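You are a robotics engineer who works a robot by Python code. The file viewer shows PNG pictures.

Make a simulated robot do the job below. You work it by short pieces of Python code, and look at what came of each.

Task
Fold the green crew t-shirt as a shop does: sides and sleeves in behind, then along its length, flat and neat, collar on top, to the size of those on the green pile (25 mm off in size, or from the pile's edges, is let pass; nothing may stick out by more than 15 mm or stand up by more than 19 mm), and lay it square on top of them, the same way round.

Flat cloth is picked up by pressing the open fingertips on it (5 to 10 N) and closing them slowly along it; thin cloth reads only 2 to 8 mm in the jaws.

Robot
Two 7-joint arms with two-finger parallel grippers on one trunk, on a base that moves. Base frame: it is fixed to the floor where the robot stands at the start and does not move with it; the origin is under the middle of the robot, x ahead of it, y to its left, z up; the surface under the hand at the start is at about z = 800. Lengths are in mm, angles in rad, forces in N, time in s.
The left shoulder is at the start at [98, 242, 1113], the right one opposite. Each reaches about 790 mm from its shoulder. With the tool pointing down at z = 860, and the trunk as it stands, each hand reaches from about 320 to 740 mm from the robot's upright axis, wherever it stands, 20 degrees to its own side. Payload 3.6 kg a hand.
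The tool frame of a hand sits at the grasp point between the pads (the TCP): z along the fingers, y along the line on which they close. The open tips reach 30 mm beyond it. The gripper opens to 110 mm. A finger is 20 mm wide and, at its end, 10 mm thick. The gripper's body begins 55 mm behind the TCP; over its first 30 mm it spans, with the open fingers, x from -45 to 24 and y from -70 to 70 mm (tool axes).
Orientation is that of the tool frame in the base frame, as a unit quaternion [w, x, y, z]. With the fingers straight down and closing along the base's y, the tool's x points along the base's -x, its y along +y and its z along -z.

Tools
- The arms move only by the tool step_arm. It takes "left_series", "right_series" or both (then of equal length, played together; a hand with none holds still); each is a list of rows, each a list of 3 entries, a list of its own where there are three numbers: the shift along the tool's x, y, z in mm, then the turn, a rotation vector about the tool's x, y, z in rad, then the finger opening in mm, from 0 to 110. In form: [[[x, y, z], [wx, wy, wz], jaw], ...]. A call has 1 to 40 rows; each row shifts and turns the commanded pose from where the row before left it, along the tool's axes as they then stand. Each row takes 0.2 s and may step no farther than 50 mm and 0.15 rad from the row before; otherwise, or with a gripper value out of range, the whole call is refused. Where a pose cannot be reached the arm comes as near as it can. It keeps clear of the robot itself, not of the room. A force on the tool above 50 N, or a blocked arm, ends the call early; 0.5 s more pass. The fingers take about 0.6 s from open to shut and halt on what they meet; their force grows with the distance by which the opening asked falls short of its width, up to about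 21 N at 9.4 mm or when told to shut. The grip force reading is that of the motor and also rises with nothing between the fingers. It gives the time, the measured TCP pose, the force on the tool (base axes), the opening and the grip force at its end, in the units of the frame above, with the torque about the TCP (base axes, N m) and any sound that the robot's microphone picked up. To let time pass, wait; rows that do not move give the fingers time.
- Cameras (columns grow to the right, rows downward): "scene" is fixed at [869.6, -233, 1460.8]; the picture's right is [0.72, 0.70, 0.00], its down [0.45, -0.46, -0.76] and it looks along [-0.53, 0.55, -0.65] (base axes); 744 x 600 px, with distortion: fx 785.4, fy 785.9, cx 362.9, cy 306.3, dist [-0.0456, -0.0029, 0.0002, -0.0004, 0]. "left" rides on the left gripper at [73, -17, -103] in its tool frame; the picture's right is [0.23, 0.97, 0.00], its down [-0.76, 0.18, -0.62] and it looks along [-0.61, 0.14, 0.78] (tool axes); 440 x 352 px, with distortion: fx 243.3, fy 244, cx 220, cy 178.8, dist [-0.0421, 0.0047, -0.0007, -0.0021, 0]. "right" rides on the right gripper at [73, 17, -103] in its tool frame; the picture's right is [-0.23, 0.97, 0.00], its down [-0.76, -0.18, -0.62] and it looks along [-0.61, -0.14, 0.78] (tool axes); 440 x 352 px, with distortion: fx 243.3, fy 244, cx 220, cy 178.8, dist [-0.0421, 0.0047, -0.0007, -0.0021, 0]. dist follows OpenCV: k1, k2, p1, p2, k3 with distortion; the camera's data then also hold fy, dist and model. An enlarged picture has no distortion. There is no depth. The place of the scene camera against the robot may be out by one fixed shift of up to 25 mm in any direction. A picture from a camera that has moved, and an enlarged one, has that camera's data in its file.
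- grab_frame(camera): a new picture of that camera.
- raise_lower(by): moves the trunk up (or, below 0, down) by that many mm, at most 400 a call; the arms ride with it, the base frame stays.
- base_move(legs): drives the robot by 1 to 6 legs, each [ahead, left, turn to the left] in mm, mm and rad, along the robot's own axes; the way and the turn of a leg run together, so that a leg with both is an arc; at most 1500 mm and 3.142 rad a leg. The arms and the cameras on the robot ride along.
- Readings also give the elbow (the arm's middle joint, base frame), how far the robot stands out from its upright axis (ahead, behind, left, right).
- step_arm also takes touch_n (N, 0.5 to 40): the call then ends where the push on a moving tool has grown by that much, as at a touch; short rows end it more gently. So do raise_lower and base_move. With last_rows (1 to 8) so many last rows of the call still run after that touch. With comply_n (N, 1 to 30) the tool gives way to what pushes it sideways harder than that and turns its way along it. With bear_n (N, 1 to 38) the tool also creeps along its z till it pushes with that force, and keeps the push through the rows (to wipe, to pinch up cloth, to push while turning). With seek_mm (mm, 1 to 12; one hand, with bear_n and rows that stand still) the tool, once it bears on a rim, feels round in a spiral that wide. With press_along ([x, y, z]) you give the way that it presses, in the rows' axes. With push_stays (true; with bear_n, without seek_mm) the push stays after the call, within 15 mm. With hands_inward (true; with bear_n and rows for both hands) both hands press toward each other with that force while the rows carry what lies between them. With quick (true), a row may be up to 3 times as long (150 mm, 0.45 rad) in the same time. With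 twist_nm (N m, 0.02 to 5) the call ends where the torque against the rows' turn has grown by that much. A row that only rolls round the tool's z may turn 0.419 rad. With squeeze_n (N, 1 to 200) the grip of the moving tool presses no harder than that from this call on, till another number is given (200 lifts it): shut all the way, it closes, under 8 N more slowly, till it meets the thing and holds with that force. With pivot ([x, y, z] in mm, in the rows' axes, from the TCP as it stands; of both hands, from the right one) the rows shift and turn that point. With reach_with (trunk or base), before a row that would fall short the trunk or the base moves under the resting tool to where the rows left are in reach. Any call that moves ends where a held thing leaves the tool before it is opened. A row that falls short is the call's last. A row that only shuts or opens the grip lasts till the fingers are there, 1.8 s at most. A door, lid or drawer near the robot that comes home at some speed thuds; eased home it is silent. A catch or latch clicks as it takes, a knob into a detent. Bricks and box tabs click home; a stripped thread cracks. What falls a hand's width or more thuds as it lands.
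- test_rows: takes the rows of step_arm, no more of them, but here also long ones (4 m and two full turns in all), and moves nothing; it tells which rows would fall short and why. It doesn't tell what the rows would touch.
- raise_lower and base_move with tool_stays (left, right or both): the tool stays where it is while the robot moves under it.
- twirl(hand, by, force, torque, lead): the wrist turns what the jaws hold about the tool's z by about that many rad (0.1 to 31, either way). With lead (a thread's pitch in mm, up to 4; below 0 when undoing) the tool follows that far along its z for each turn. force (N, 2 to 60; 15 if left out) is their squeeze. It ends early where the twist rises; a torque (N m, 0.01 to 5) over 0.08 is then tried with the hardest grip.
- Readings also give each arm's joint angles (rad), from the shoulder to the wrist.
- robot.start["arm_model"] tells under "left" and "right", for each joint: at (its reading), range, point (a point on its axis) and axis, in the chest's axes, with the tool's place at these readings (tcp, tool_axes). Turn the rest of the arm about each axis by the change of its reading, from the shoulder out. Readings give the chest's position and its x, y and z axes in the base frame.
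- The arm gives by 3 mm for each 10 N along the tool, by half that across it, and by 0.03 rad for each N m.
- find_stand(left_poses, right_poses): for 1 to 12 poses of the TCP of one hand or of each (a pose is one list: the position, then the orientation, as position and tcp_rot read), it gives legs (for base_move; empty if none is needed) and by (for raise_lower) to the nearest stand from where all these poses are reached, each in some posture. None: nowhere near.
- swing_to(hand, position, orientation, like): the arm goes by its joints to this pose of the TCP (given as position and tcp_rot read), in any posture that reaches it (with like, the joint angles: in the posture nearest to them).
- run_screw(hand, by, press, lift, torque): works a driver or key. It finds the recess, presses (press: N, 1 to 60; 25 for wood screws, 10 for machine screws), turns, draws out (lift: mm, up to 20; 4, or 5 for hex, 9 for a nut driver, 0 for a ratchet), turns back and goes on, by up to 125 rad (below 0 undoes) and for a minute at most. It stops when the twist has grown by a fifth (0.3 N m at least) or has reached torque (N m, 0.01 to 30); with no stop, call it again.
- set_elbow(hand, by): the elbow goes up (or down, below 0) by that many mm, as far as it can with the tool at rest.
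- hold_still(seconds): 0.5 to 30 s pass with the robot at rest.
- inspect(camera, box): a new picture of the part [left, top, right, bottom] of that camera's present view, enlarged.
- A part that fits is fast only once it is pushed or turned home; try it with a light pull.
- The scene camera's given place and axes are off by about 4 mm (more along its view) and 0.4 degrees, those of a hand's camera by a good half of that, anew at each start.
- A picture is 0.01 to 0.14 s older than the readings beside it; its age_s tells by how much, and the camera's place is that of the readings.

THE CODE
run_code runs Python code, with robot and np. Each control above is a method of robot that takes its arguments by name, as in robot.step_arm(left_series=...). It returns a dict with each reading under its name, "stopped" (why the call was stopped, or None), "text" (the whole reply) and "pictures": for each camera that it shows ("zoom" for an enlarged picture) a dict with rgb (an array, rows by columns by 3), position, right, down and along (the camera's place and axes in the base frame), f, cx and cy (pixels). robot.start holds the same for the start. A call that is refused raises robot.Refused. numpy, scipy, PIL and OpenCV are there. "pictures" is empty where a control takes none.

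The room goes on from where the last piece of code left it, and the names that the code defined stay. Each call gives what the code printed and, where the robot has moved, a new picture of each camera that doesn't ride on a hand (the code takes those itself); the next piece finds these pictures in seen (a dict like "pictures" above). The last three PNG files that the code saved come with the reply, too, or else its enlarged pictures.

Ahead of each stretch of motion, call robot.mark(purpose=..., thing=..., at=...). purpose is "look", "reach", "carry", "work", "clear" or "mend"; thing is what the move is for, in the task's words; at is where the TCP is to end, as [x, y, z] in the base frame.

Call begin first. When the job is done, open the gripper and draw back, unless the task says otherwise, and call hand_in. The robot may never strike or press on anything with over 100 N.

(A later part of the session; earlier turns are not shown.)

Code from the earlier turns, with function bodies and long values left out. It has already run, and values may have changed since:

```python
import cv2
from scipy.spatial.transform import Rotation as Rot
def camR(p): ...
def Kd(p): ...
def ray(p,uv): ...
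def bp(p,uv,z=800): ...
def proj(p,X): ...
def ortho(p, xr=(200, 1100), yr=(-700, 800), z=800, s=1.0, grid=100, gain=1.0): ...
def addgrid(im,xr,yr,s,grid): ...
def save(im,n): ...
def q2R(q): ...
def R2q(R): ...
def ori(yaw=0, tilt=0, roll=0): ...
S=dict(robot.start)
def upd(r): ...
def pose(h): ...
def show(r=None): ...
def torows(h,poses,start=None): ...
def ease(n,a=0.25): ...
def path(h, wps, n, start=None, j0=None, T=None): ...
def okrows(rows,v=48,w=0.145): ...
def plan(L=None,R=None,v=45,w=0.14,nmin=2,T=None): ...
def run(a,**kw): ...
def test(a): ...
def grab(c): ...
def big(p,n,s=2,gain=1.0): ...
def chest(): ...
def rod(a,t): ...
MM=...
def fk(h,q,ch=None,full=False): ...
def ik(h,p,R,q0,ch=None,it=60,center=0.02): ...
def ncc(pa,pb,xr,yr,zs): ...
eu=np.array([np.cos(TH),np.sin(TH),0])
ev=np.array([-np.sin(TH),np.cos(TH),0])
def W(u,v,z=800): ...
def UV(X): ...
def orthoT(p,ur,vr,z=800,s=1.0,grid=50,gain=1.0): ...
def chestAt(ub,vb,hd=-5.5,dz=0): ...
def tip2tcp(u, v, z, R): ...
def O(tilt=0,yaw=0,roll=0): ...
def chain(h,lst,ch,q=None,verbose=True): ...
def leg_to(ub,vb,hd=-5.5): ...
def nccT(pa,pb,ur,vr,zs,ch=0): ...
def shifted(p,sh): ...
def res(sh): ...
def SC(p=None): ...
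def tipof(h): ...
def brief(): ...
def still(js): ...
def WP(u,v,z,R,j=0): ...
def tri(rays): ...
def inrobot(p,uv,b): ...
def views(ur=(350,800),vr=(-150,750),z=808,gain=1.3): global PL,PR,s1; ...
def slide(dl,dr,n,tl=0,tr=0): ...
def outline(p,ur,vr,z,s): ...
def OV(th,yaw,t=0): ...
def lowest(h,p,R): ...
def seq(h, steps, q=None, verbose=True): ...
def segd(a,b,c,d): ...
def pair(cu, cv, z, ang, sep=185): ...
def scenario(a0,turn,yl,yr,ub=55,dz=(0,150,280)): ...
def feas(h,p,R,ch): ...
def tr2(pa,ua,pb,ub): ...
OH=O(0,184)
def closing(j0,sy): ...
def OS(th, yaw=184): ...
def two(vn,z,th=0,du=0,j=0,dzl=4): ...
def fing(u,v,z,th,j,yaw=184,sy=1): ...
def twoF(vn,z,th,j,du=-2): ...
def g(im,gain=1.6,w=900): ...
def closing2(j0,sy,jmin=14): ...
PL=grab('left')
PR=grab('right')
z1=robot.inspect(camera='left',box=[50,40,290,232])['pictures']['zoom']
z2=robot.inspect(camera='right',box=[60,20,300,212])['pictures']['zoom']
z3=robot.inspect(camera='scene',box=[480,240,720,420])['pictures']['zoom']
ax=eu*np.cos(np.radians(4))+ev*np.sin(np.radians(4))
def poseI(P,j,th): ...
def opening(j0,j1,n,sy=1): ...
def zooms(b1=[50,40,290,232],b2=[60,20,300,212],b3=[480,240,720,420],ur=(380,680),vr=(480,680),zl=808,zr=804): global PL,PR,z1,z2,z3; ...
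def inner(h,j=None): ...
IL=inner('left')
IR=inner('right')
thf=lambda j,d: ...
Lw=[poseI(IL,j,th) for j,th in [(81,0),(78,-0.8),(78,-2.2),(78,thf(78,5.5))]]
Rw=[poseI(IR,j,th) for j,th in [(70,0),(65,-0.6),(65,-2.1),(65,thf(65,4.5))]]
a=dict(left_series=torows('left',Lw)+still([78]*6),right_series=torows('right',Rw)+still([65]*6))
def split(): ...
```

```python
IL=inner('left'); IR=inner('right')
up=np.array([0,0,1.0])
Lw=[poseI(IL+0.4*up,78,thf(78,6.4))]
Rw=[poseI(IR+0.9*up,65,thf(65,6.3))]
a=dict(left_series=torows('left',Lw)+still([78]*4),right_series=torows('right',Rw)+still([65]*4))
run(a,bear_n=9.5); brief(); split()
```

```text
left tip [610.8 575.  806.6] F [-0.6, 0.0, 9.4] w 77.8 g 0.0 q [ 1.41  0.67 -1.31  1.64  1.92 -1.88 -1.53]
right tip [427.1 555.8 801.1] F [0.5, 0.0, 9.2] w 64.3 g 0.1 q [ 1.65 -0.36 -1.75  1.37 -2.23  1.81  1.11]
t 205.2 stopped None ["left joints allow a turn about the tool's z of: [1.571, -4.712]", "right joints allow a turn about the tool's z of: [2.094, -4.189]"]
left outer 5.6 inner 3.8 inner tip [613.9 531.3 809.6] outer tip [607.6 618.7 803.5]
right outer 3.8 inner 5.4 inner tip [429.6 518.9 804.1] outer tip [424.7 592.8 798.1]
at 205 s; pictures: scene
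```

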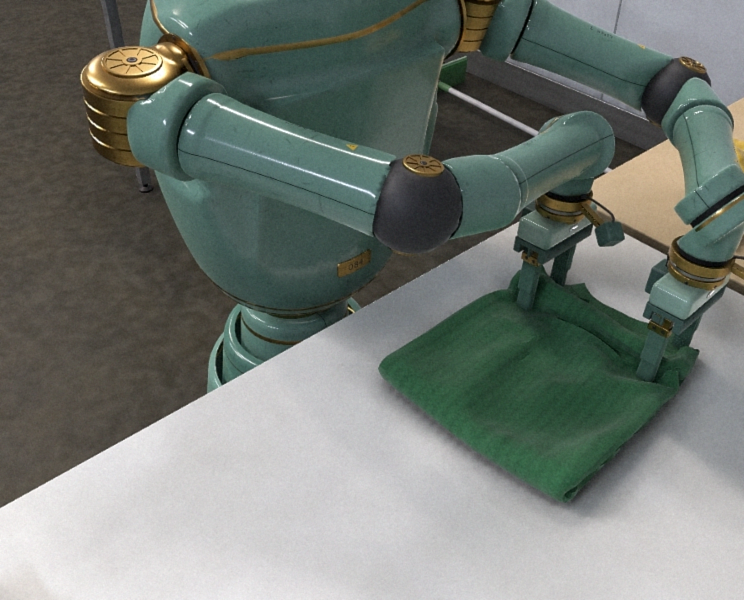

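```python
IL=inner('left'); IR=inner('right')
def closeT(P,j0,j1,n,d,cap=-12):
    return [poseI(P+up*5*(np.sin(np.radians(-max(thf(j,d),cap)))-np.sin(np.radians(-thf(j0,d)))),j,max(thf(j,d),cap)) for j in np.linspace(j0,j1,n+1)[1:]]
full=dict(left_series=torows('left',closeT(IL,78,15,21,6.3)),right_series=torows('right',closeT(IR,65,15,21,6.7)))
test(full)
robot.mark(purpose='mend',thing='pinch all layers at the open end of the folded green t-shirt',at=[float(x) for x in W(613,550,836)])
a=dict(left_series=torows('left',closeT(IL,78,39,12,6.3)),right_series=torows('right',closeT(IR,65,35,12,6.7)))
for k,(j0,j1) in [('right_series',(65,35))]: pass
# jaw steps under 3 mm are not made: use 10 rows of 3+ mm
a=dict(left_series=torows('left',closeT(IL,78,39,10,6.3)),right_series=torows('right',closeT(IR,65,34,10,6.7)))
run(a,bear_n=9.5); brief(); split()
zooms([60,40,330,256],[60,20,330,236])
```

```text
every row is in reach
left tip [612.6 556.2 806.9] F [0.5, 2.2, 8.5] w 40.1 g 1.9 q [ 1.4   0.64 -1.28  1.63  1.91 -1.84 -1.55]
right tip [427.8 541.9 801.6] F [0.9, 2.3, 9.5] w 34.3 g 1.1 q [ 1.68 -0.36 -1.78  1.37 -2.21  1.85  1.08]
t 207.7 stopped None ["left joints allow a turn about the tool's z of: [1.571, -4.712]", "right joints allow a turn about the tool's z of: [2.269, -4.189]"]
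left outer 5.1 inner 3.4 inner tip [614.2 531.4 810.1] outer tip [610.9 581.  803.7]
right outer 5.9 inner 3.6 inner tip [429.4 520.  804.8] outer tip [426.1 563.7 798.4]
at 209 s; pictures: scene, a.png, b.png, c.png
```

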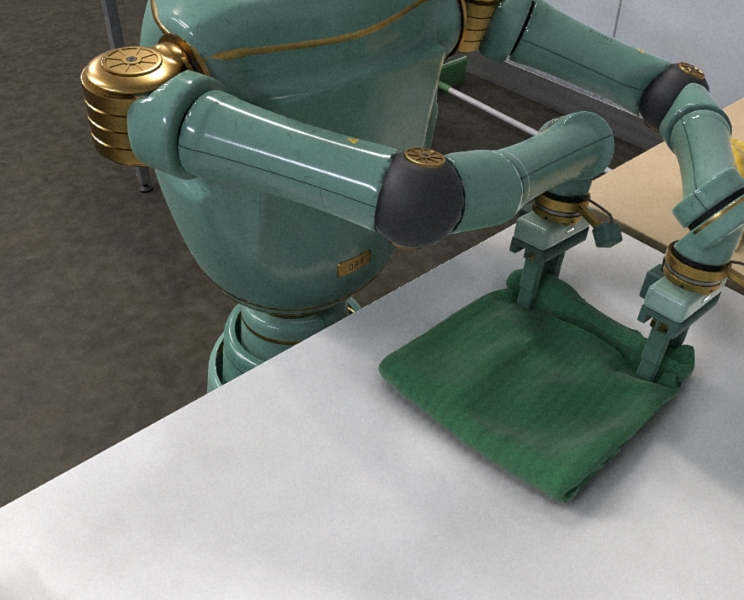

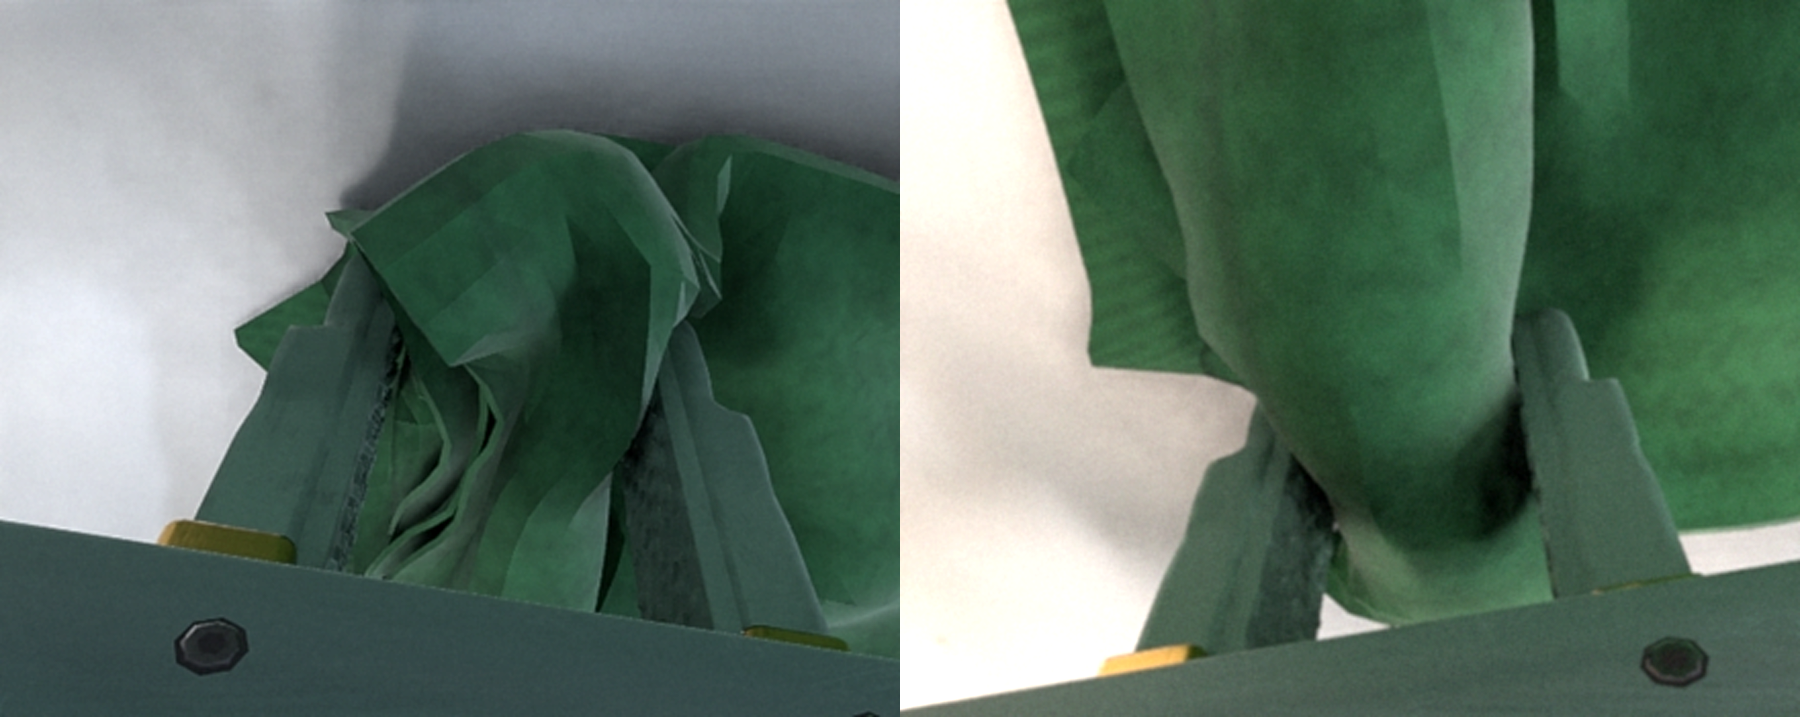

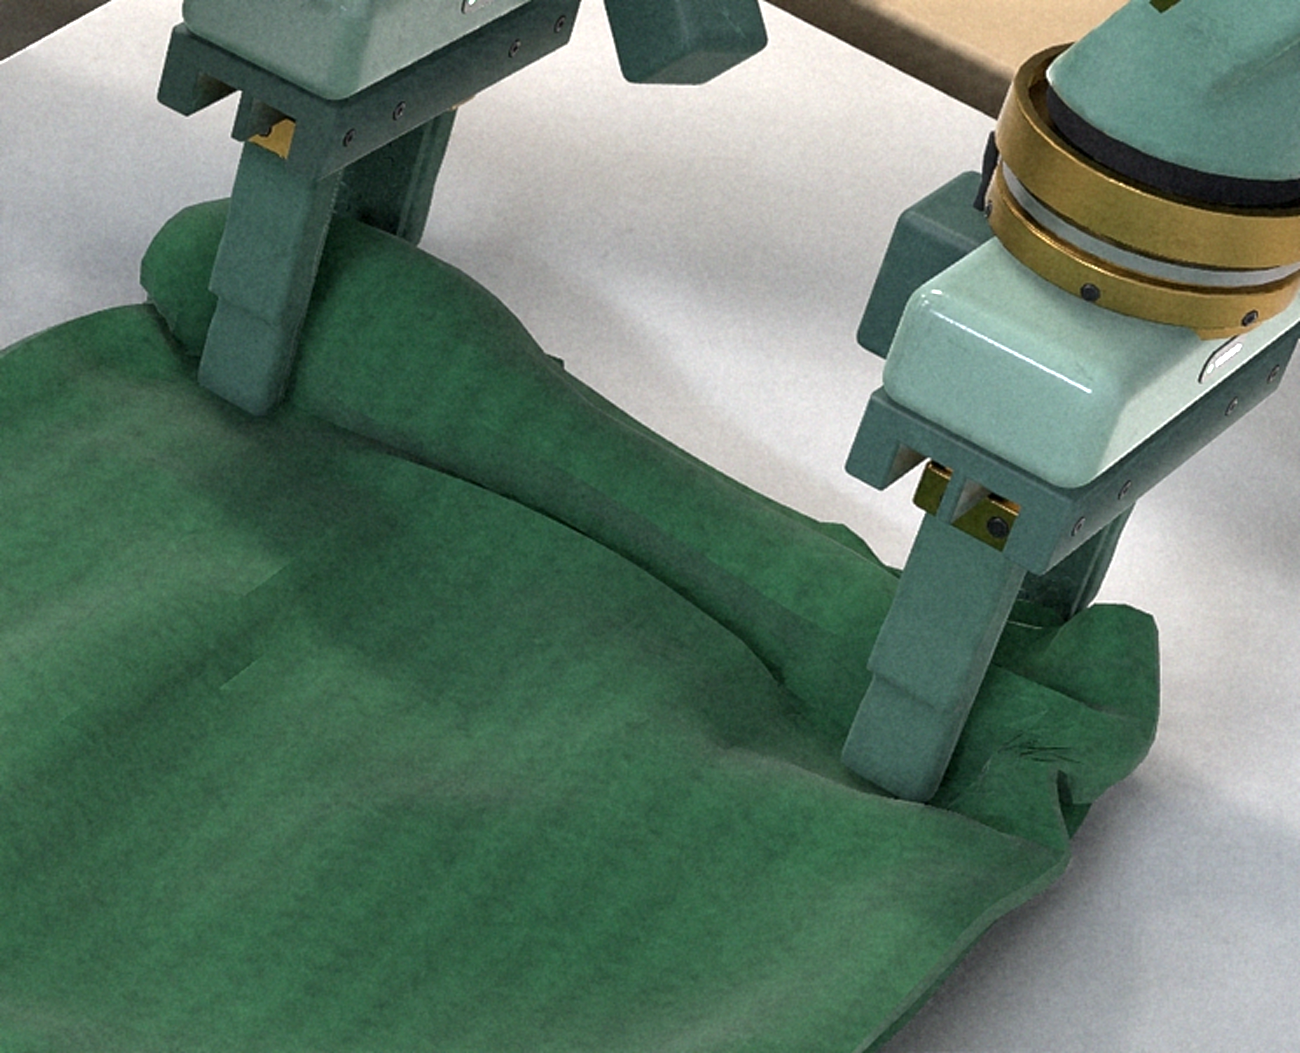

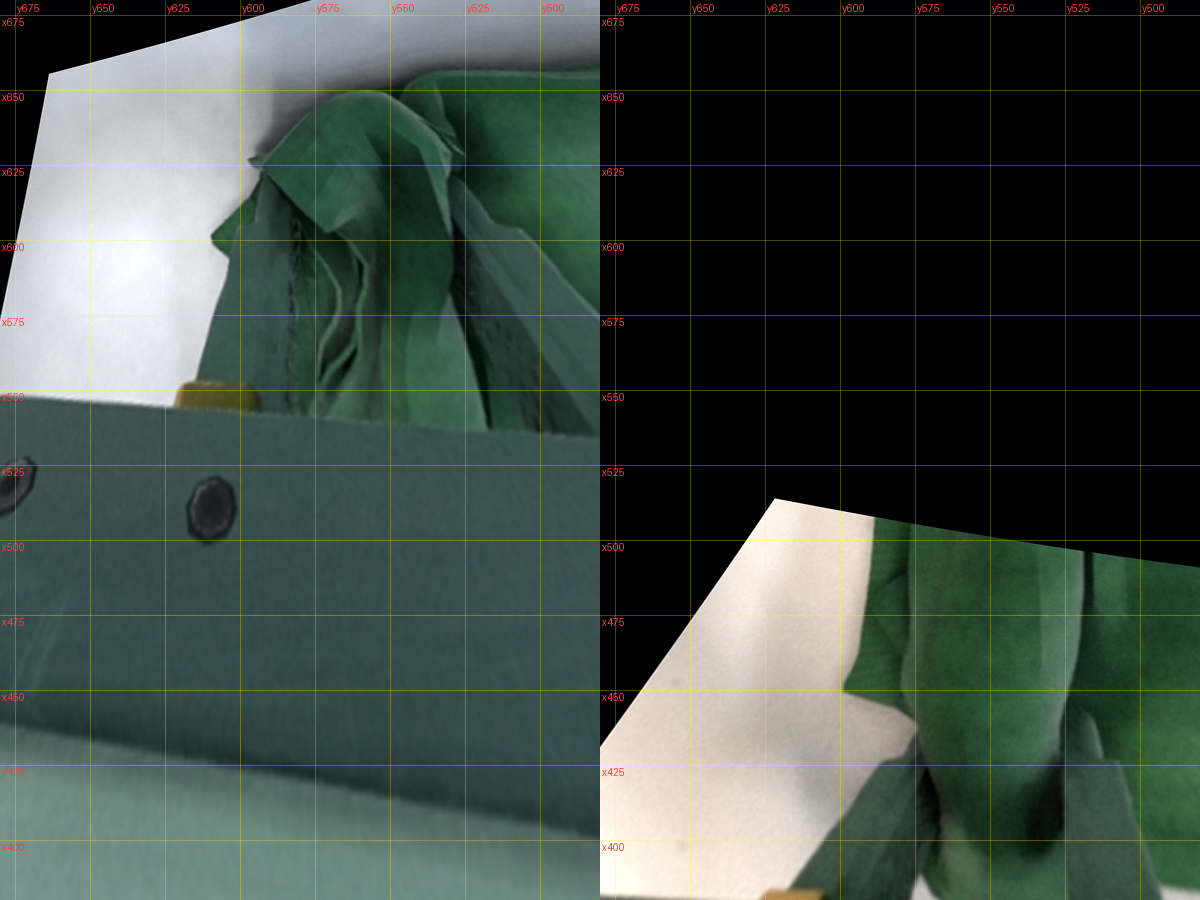

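```python
brief()
IL=inner('left',39); IR=inner('right',34)
Lw=closeT(IL,39,15,6,6.3,cap=-10.5); Rw=closeT(IR,34,15,6,6.5,cap=-10.5)
a=dict(left_series=torows('left',Lw)+still([0,0,0]),right_series=torows('right',Rw)+still([0,0,0]))
run(a,bear_n=9); brief(); split()
zooms([60,40,330,256],[60,20,330,236])
```

```text
left tip [612.6 556.2 806.9] F [0.5, 2.2, 8.5] w 40.1 g 1.9 q [ 1.4   0.64 -1.28  1.63  1.91 -1.84 -1.55]
right tip [427.8 541.9 801.6] F [0.9, 2.3, 9.5] w 34.3 g 1.1 q [ 1.68 -0.36 -1.78  1.37 -2.21  1.85  1.08]
t 207.7 stopped None ["left joints allow a turn about the tool's z of: [1.571, -4.712]", "right joints allow a turn about the tool's z of: [2.269, -4.189]"]
left tip [613.4 544.1 808.4] F [0.9, 1.8, 8.7] w 14.9 g 21.0 q [ 1.37  0.64 -1.26  1.64  1.9  -1.8  -1.57]
right tip [429.4 531.6 802.1] F [1.7, 1.1, 9.4] w 11.8 g 20.3 q [ 1.7  -0.37 -1.8   1.37 -2.2   1.88  1.08]
t 213.2 stopped None ["left joints allow a turn about the tool's z of: [1.571, -4.712]", "right joints allow a turn about the tool's z of: [2.269, -4.189]"]
left outer 0.4 inner 8.3 inner tip [614.3 531.9 810.7] outer tip [612.6 556.3 806.1]
right outer 3.4 inner 6.0 inner tip [430.3 520.9 804.1] outer tip [428.9 542.3 800. ]
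at 214 s; pictures: scene, a.png, b.png, c.png
```

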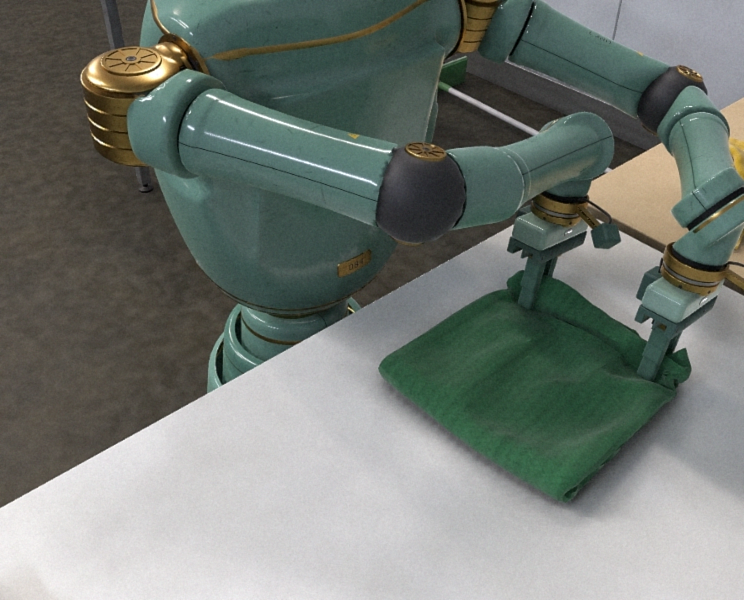

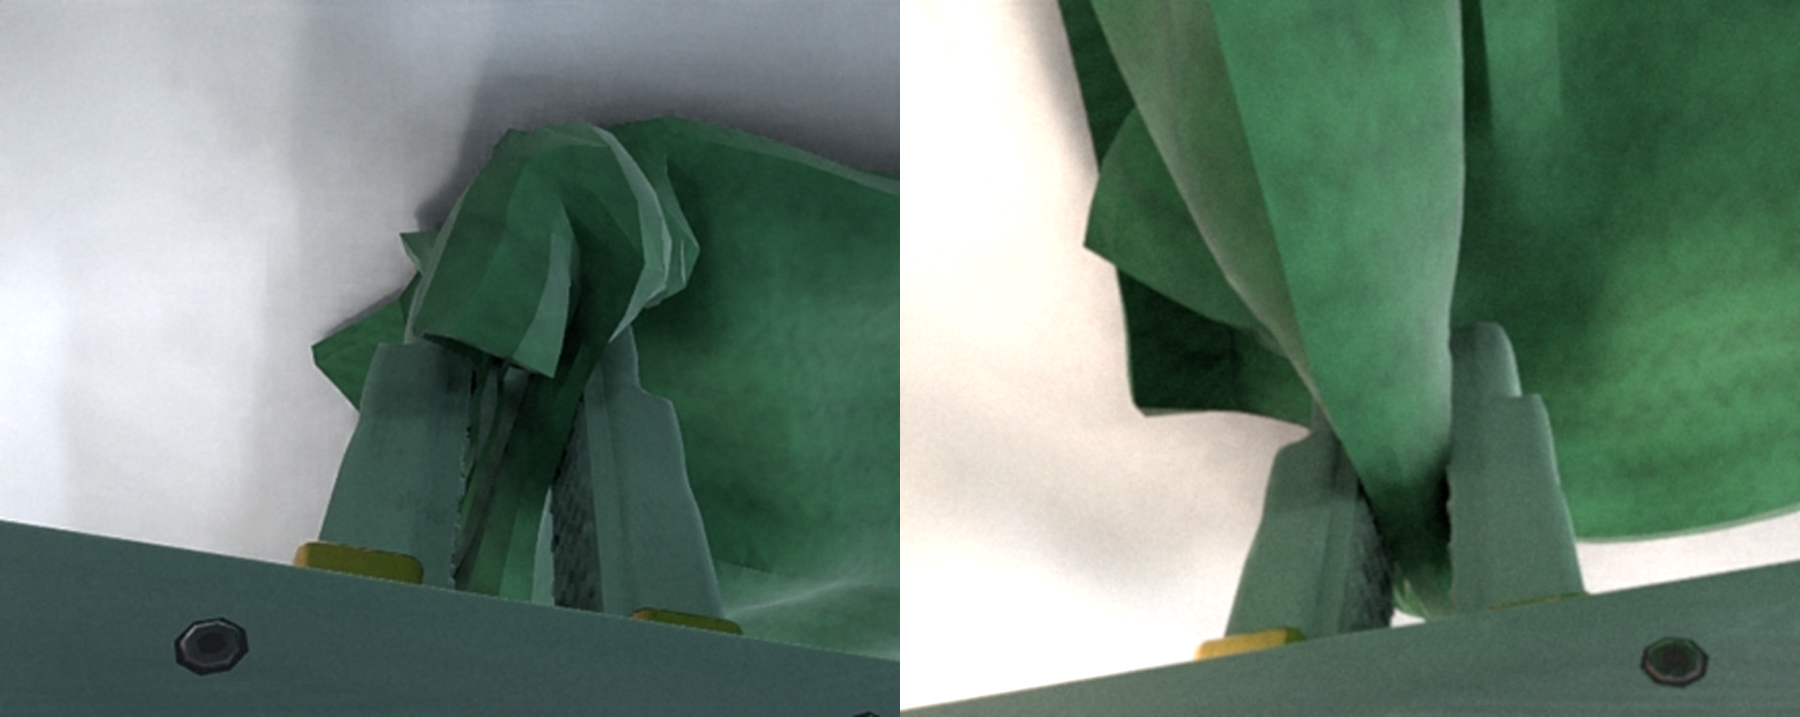

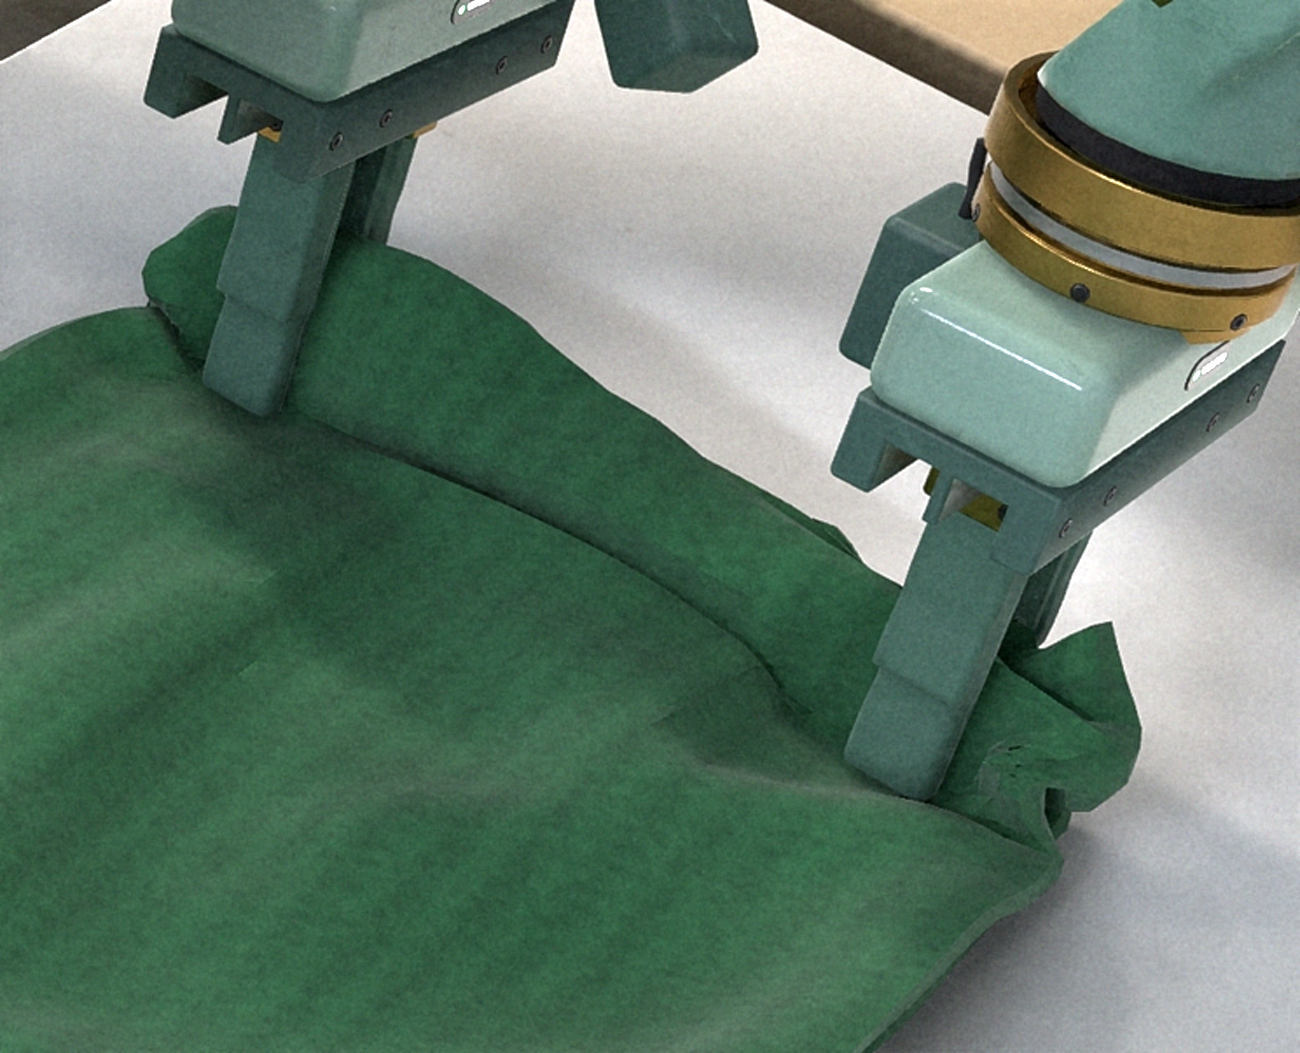

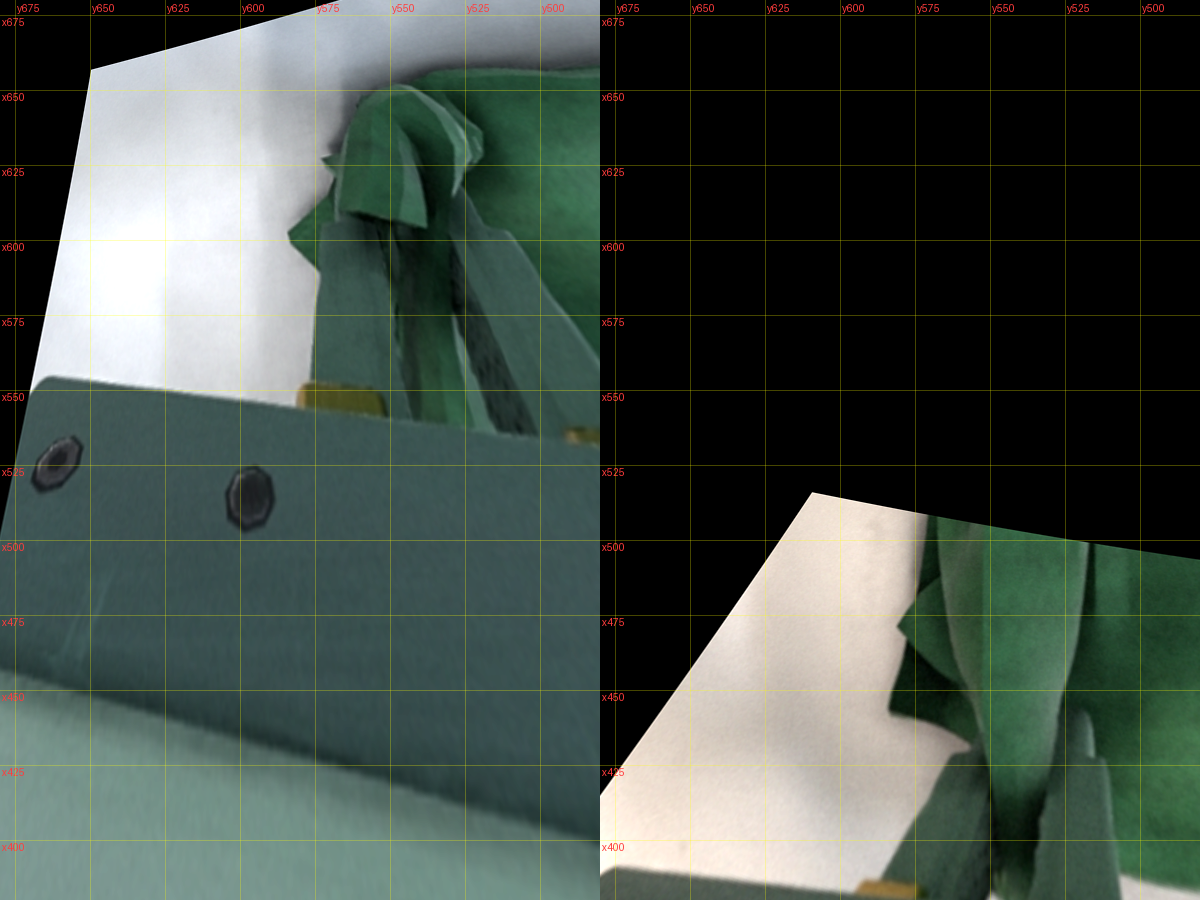

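```python
s0=SC(); save(orthoT(s0,(330,730),(200,720),815,1.6,gain=1.15),'d.png')
robot.mark(purpose='carry',thing='folded green t-shirt',at=[float(x) for x in W(615,520,910)])
a=plan(L=[WP(614.6,526,882,OH,0)],R=[WP(430.6,513.5,876,OH,0)],v=16)
run(a); brief()
zooms([60,40,330,256],[60,20,330,236],[360,220,744,520],zl=870,zr=865)
```

```text
left tip [614.7 525.5 878.4] F [-0.4, 0.3, 0.0] w 14.2 g 20.0 q [ 1.64  0.52 -1.4   1.6   2.14 -2.06 -1.3 ]
right tip [431.7 512.2 872.7] F [0.3, -0.3, -0.5] w 11.0 g 19.1 q [ 1.77 -0.15 -1.62  1.66 -2.17  1.86  1.15]
t 215.3 stopped None ["left joints allow a turn about the tool's z of: [2.094, -4.887]", "right joints allow a turn about the tool's z of: [2.269, -4.189]"]
at 217 s; pictures: scene, a.png, b.png, c.png
```

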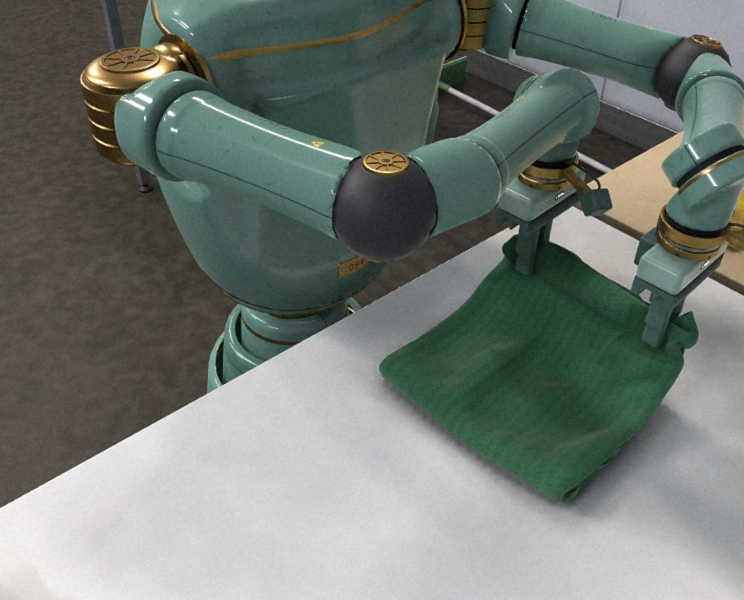

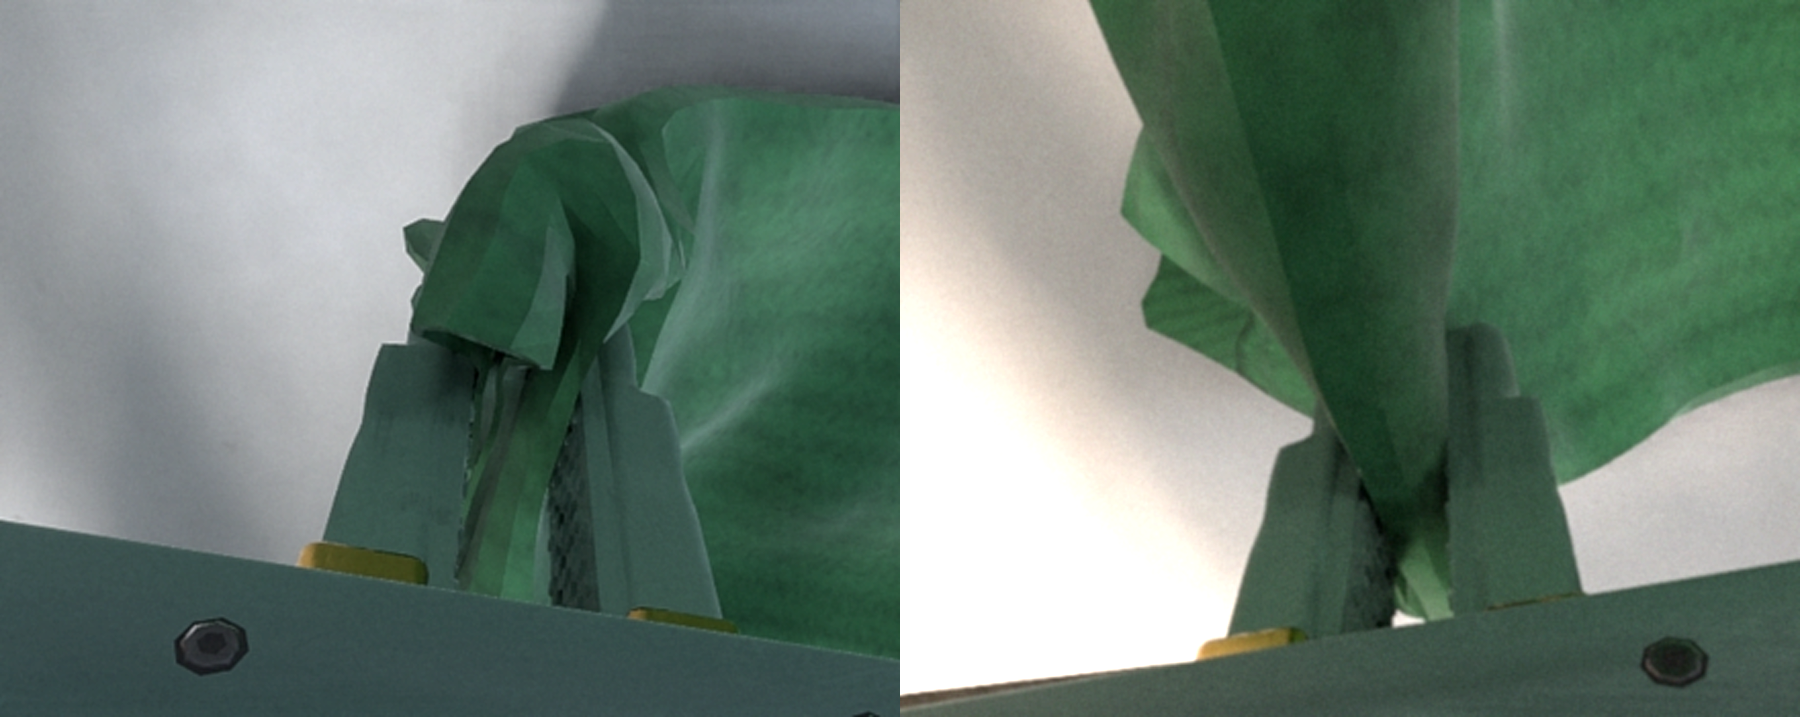

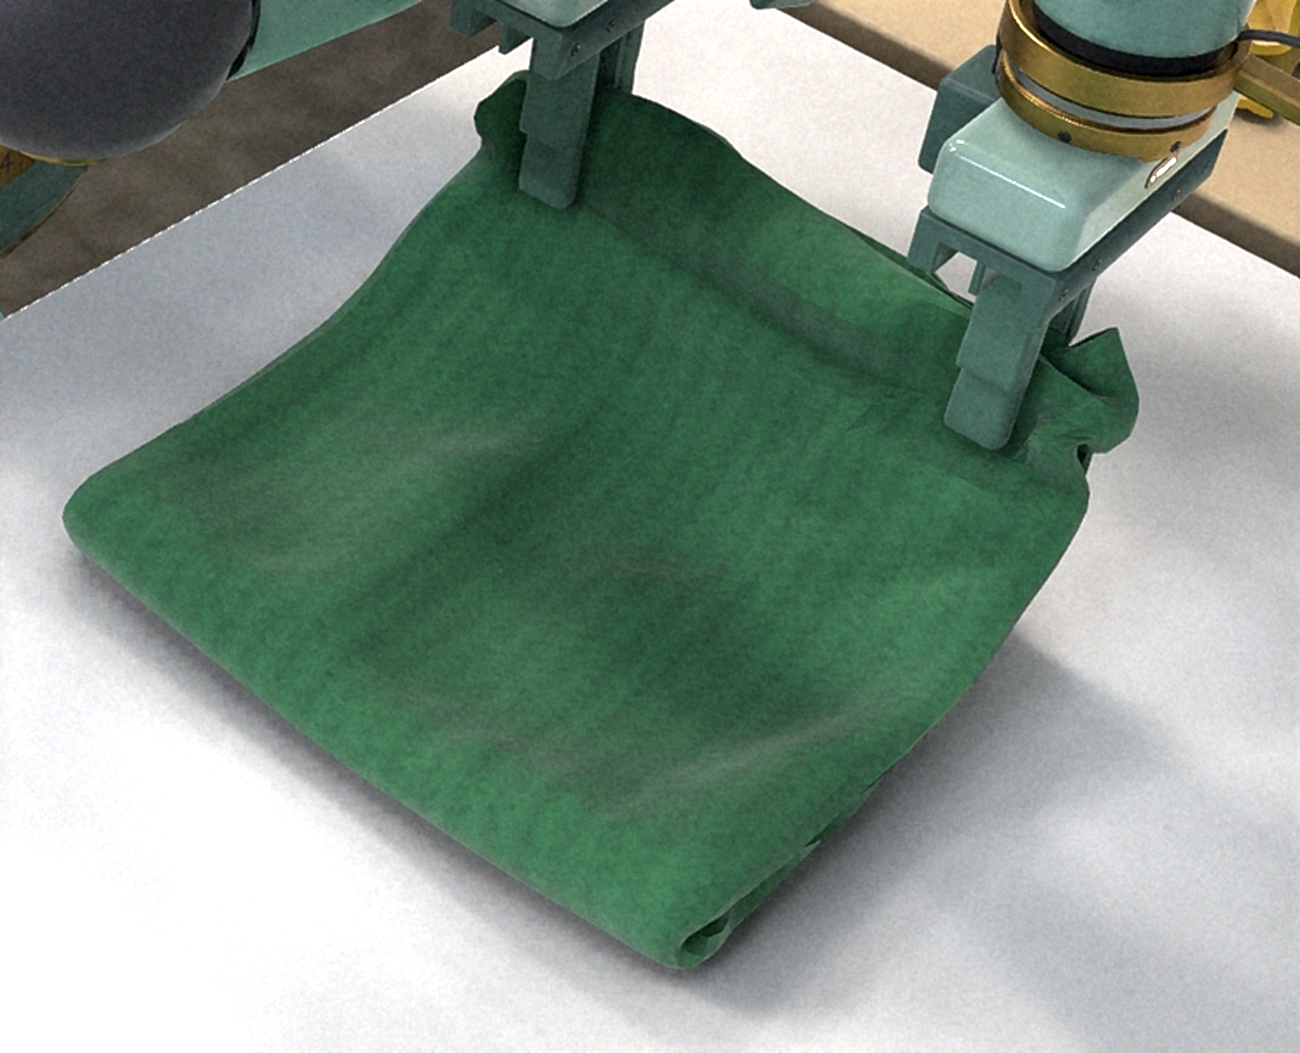

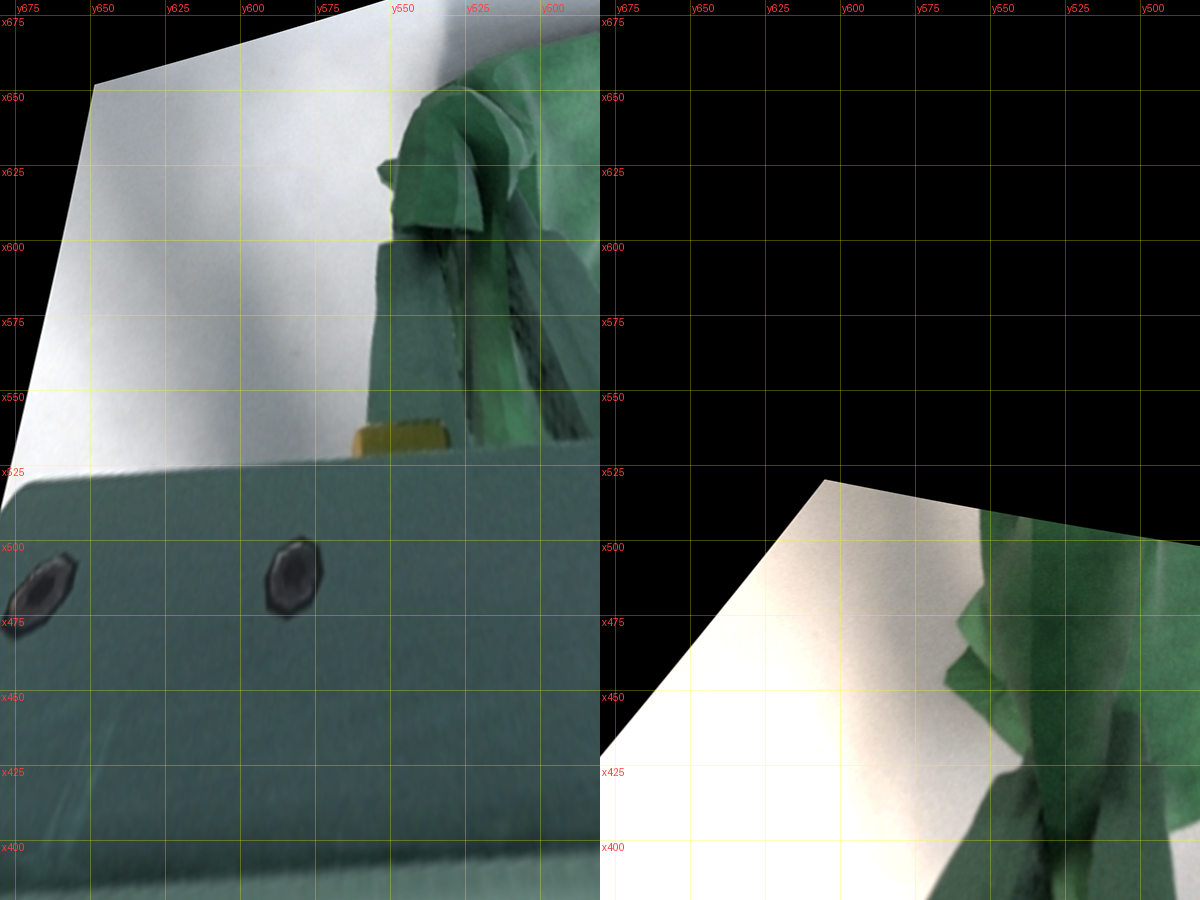

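```python
tl=tipof('left'); tr=tipof('right'); SEP=float(np.linalg.norm((tl-tr)[:2])); ANG=float(np.degrees(np.arctan2(tl[1]-tr[1],tl[0]-tr[0]))); DZ=float(tl[2]-tr[2]); print(SEP,ANG,DZ)
def pw(cu,cv,z,ang,th=0,j=0,sep=None):
    l,r=pair(cu,cv,z,ang,sep or SEP)
    R=O(0,ang+180)
    if th:
        c=eu*np.cos(np.radians(ang))+ev*np.sin(np.radians(ang)); c=c*np.sign(c@eu)
        R=Rot.from_rotvec(np.radians(th)*c)*R
    return WP(l[0],l[1],l[2]+DZ/2,R,j),WP(r[0],r[1],r[2]-DZ/2,R,j)
wp=[pw(526,470,965,4.1),pw(530,405,1025,4.1),pw(533,360,1050,4.1)]
a=plan(L=[w[0] for w in wp],R=[w[1] for w in wp],v=28)
print(len(a['left_series'])); r=test(a)
```

```text
183.48266948134372 4.156810970974074 5.699999999999932
12
every row is in reach
at 220 s; pictures: scene
```

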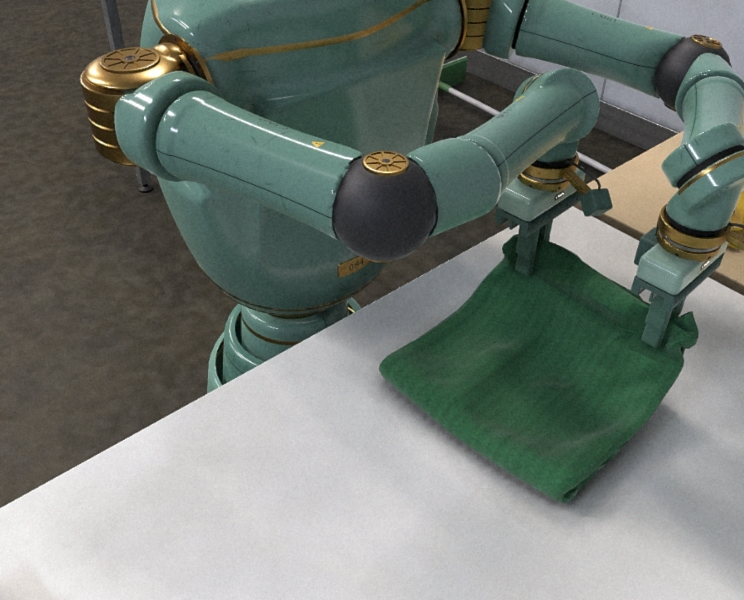

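```python
robot.mark(purpose='carry',thing='folded green t-shirt',at=[float(x) for x in W(624,367,1190)])
run(a); brief()
sA=SC()
upd(robot.raise_lower(by=110)); brief(); print(S['text'])
PL=grab('left');PR=grab('right'); s1=SC()
save(np.clip(np.hstack([cv2.resize(PL['rgb'],None,fx=1.7,fy=1.7),cv2.resize(PR['rgb'],None,fx=1.7,fy=1.7)])*1.3,0,255).astype(np.uint8),'a.png'); big(s1,'b.png',gain=1.2)
```

```text
left tip [ 624.   366.6 1052.8] F [-0.4, 0.2, -0.2] w 14.2 g 19.0 q [ 2.06 -0.02 -1.44  1.02  2.57 -2.27 -1.16]
right tip [ 441.7  353.9 1046.1] F [0.5, 0.2, -0.6] w 11.0 g 18.8 q [ 2.1   0.36 -1.36  2.   -1.91  2.14  0.89]
t 223.4 stopped None ["left joints allow a turn about the tool's z of: [2.269, -4.538]", "right joints allow a turn about the tool's z of: [2.443, -3.84]"]
left tip [ 625.2  366.2 1161.1] F [-0.2, 0.2, 0.5] w 14.2 g 19.9 q [ 1.86 -0.16 -1.22  0.72  2.39 -2.47 -1.22]
right tip [ 442.8  352.3 1154.5] F [1.0, -0.1, -0.8] w 11.0 g 19.0 q [ 2.09  0.37 -1.52  1.9  -1.81  1.99  0.81]
t 225.7 stopped None []
time: 225.7
left_position: [657.4, 304.5, 1191.1]
left_tcp_rot: [-0.001, 1.0, -0.012, 0.003]
left_ft_force: [-0.2, 0.2, 0.5]
left_ft_torque: [-0.07, 0.05, -0.01]
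left_width: 14.2
left_grip_force: 19.9
left_joint angles: [1.861, -0.155, -1.215, 0.724, 2.393, -2.47, -1.218]
left_elbow: [481.2, 517.3, 1287.9]
right_position: [474.5, 308.1, 1184.5]
right_tcp_rot: [-0.003, 1.0, -0.011, 0.002]
right_ft_force: [1.0, -0.1, -0.8]
right_ft_torque: [-0.03, 0.02, -0.03]
right_width: 11.0
right_grip_force: 19.0
right_joint angles: [2.094, 0.374, -1.524, 1.897, -1.806, 1.988, 0.812]
right_elbow: [409.3, 25.9, 1346.0]
trunk travel left (down, up): [-340.0, 424.0]
robot x, y, heading: [108.1, 384.3, -0.102]
stands out: [650.0, 330.0, 300.0, 380.0]
chest position: [150.2, 382.9, 1227.1]
chest axes: [[0.9882, -0.1005, -0.1152], [0.1012, 0.9949, 0.0002], [0.1146, -0.0119, 0.9933]]
at 226 s; pictures: scene, a.png, b.png
```

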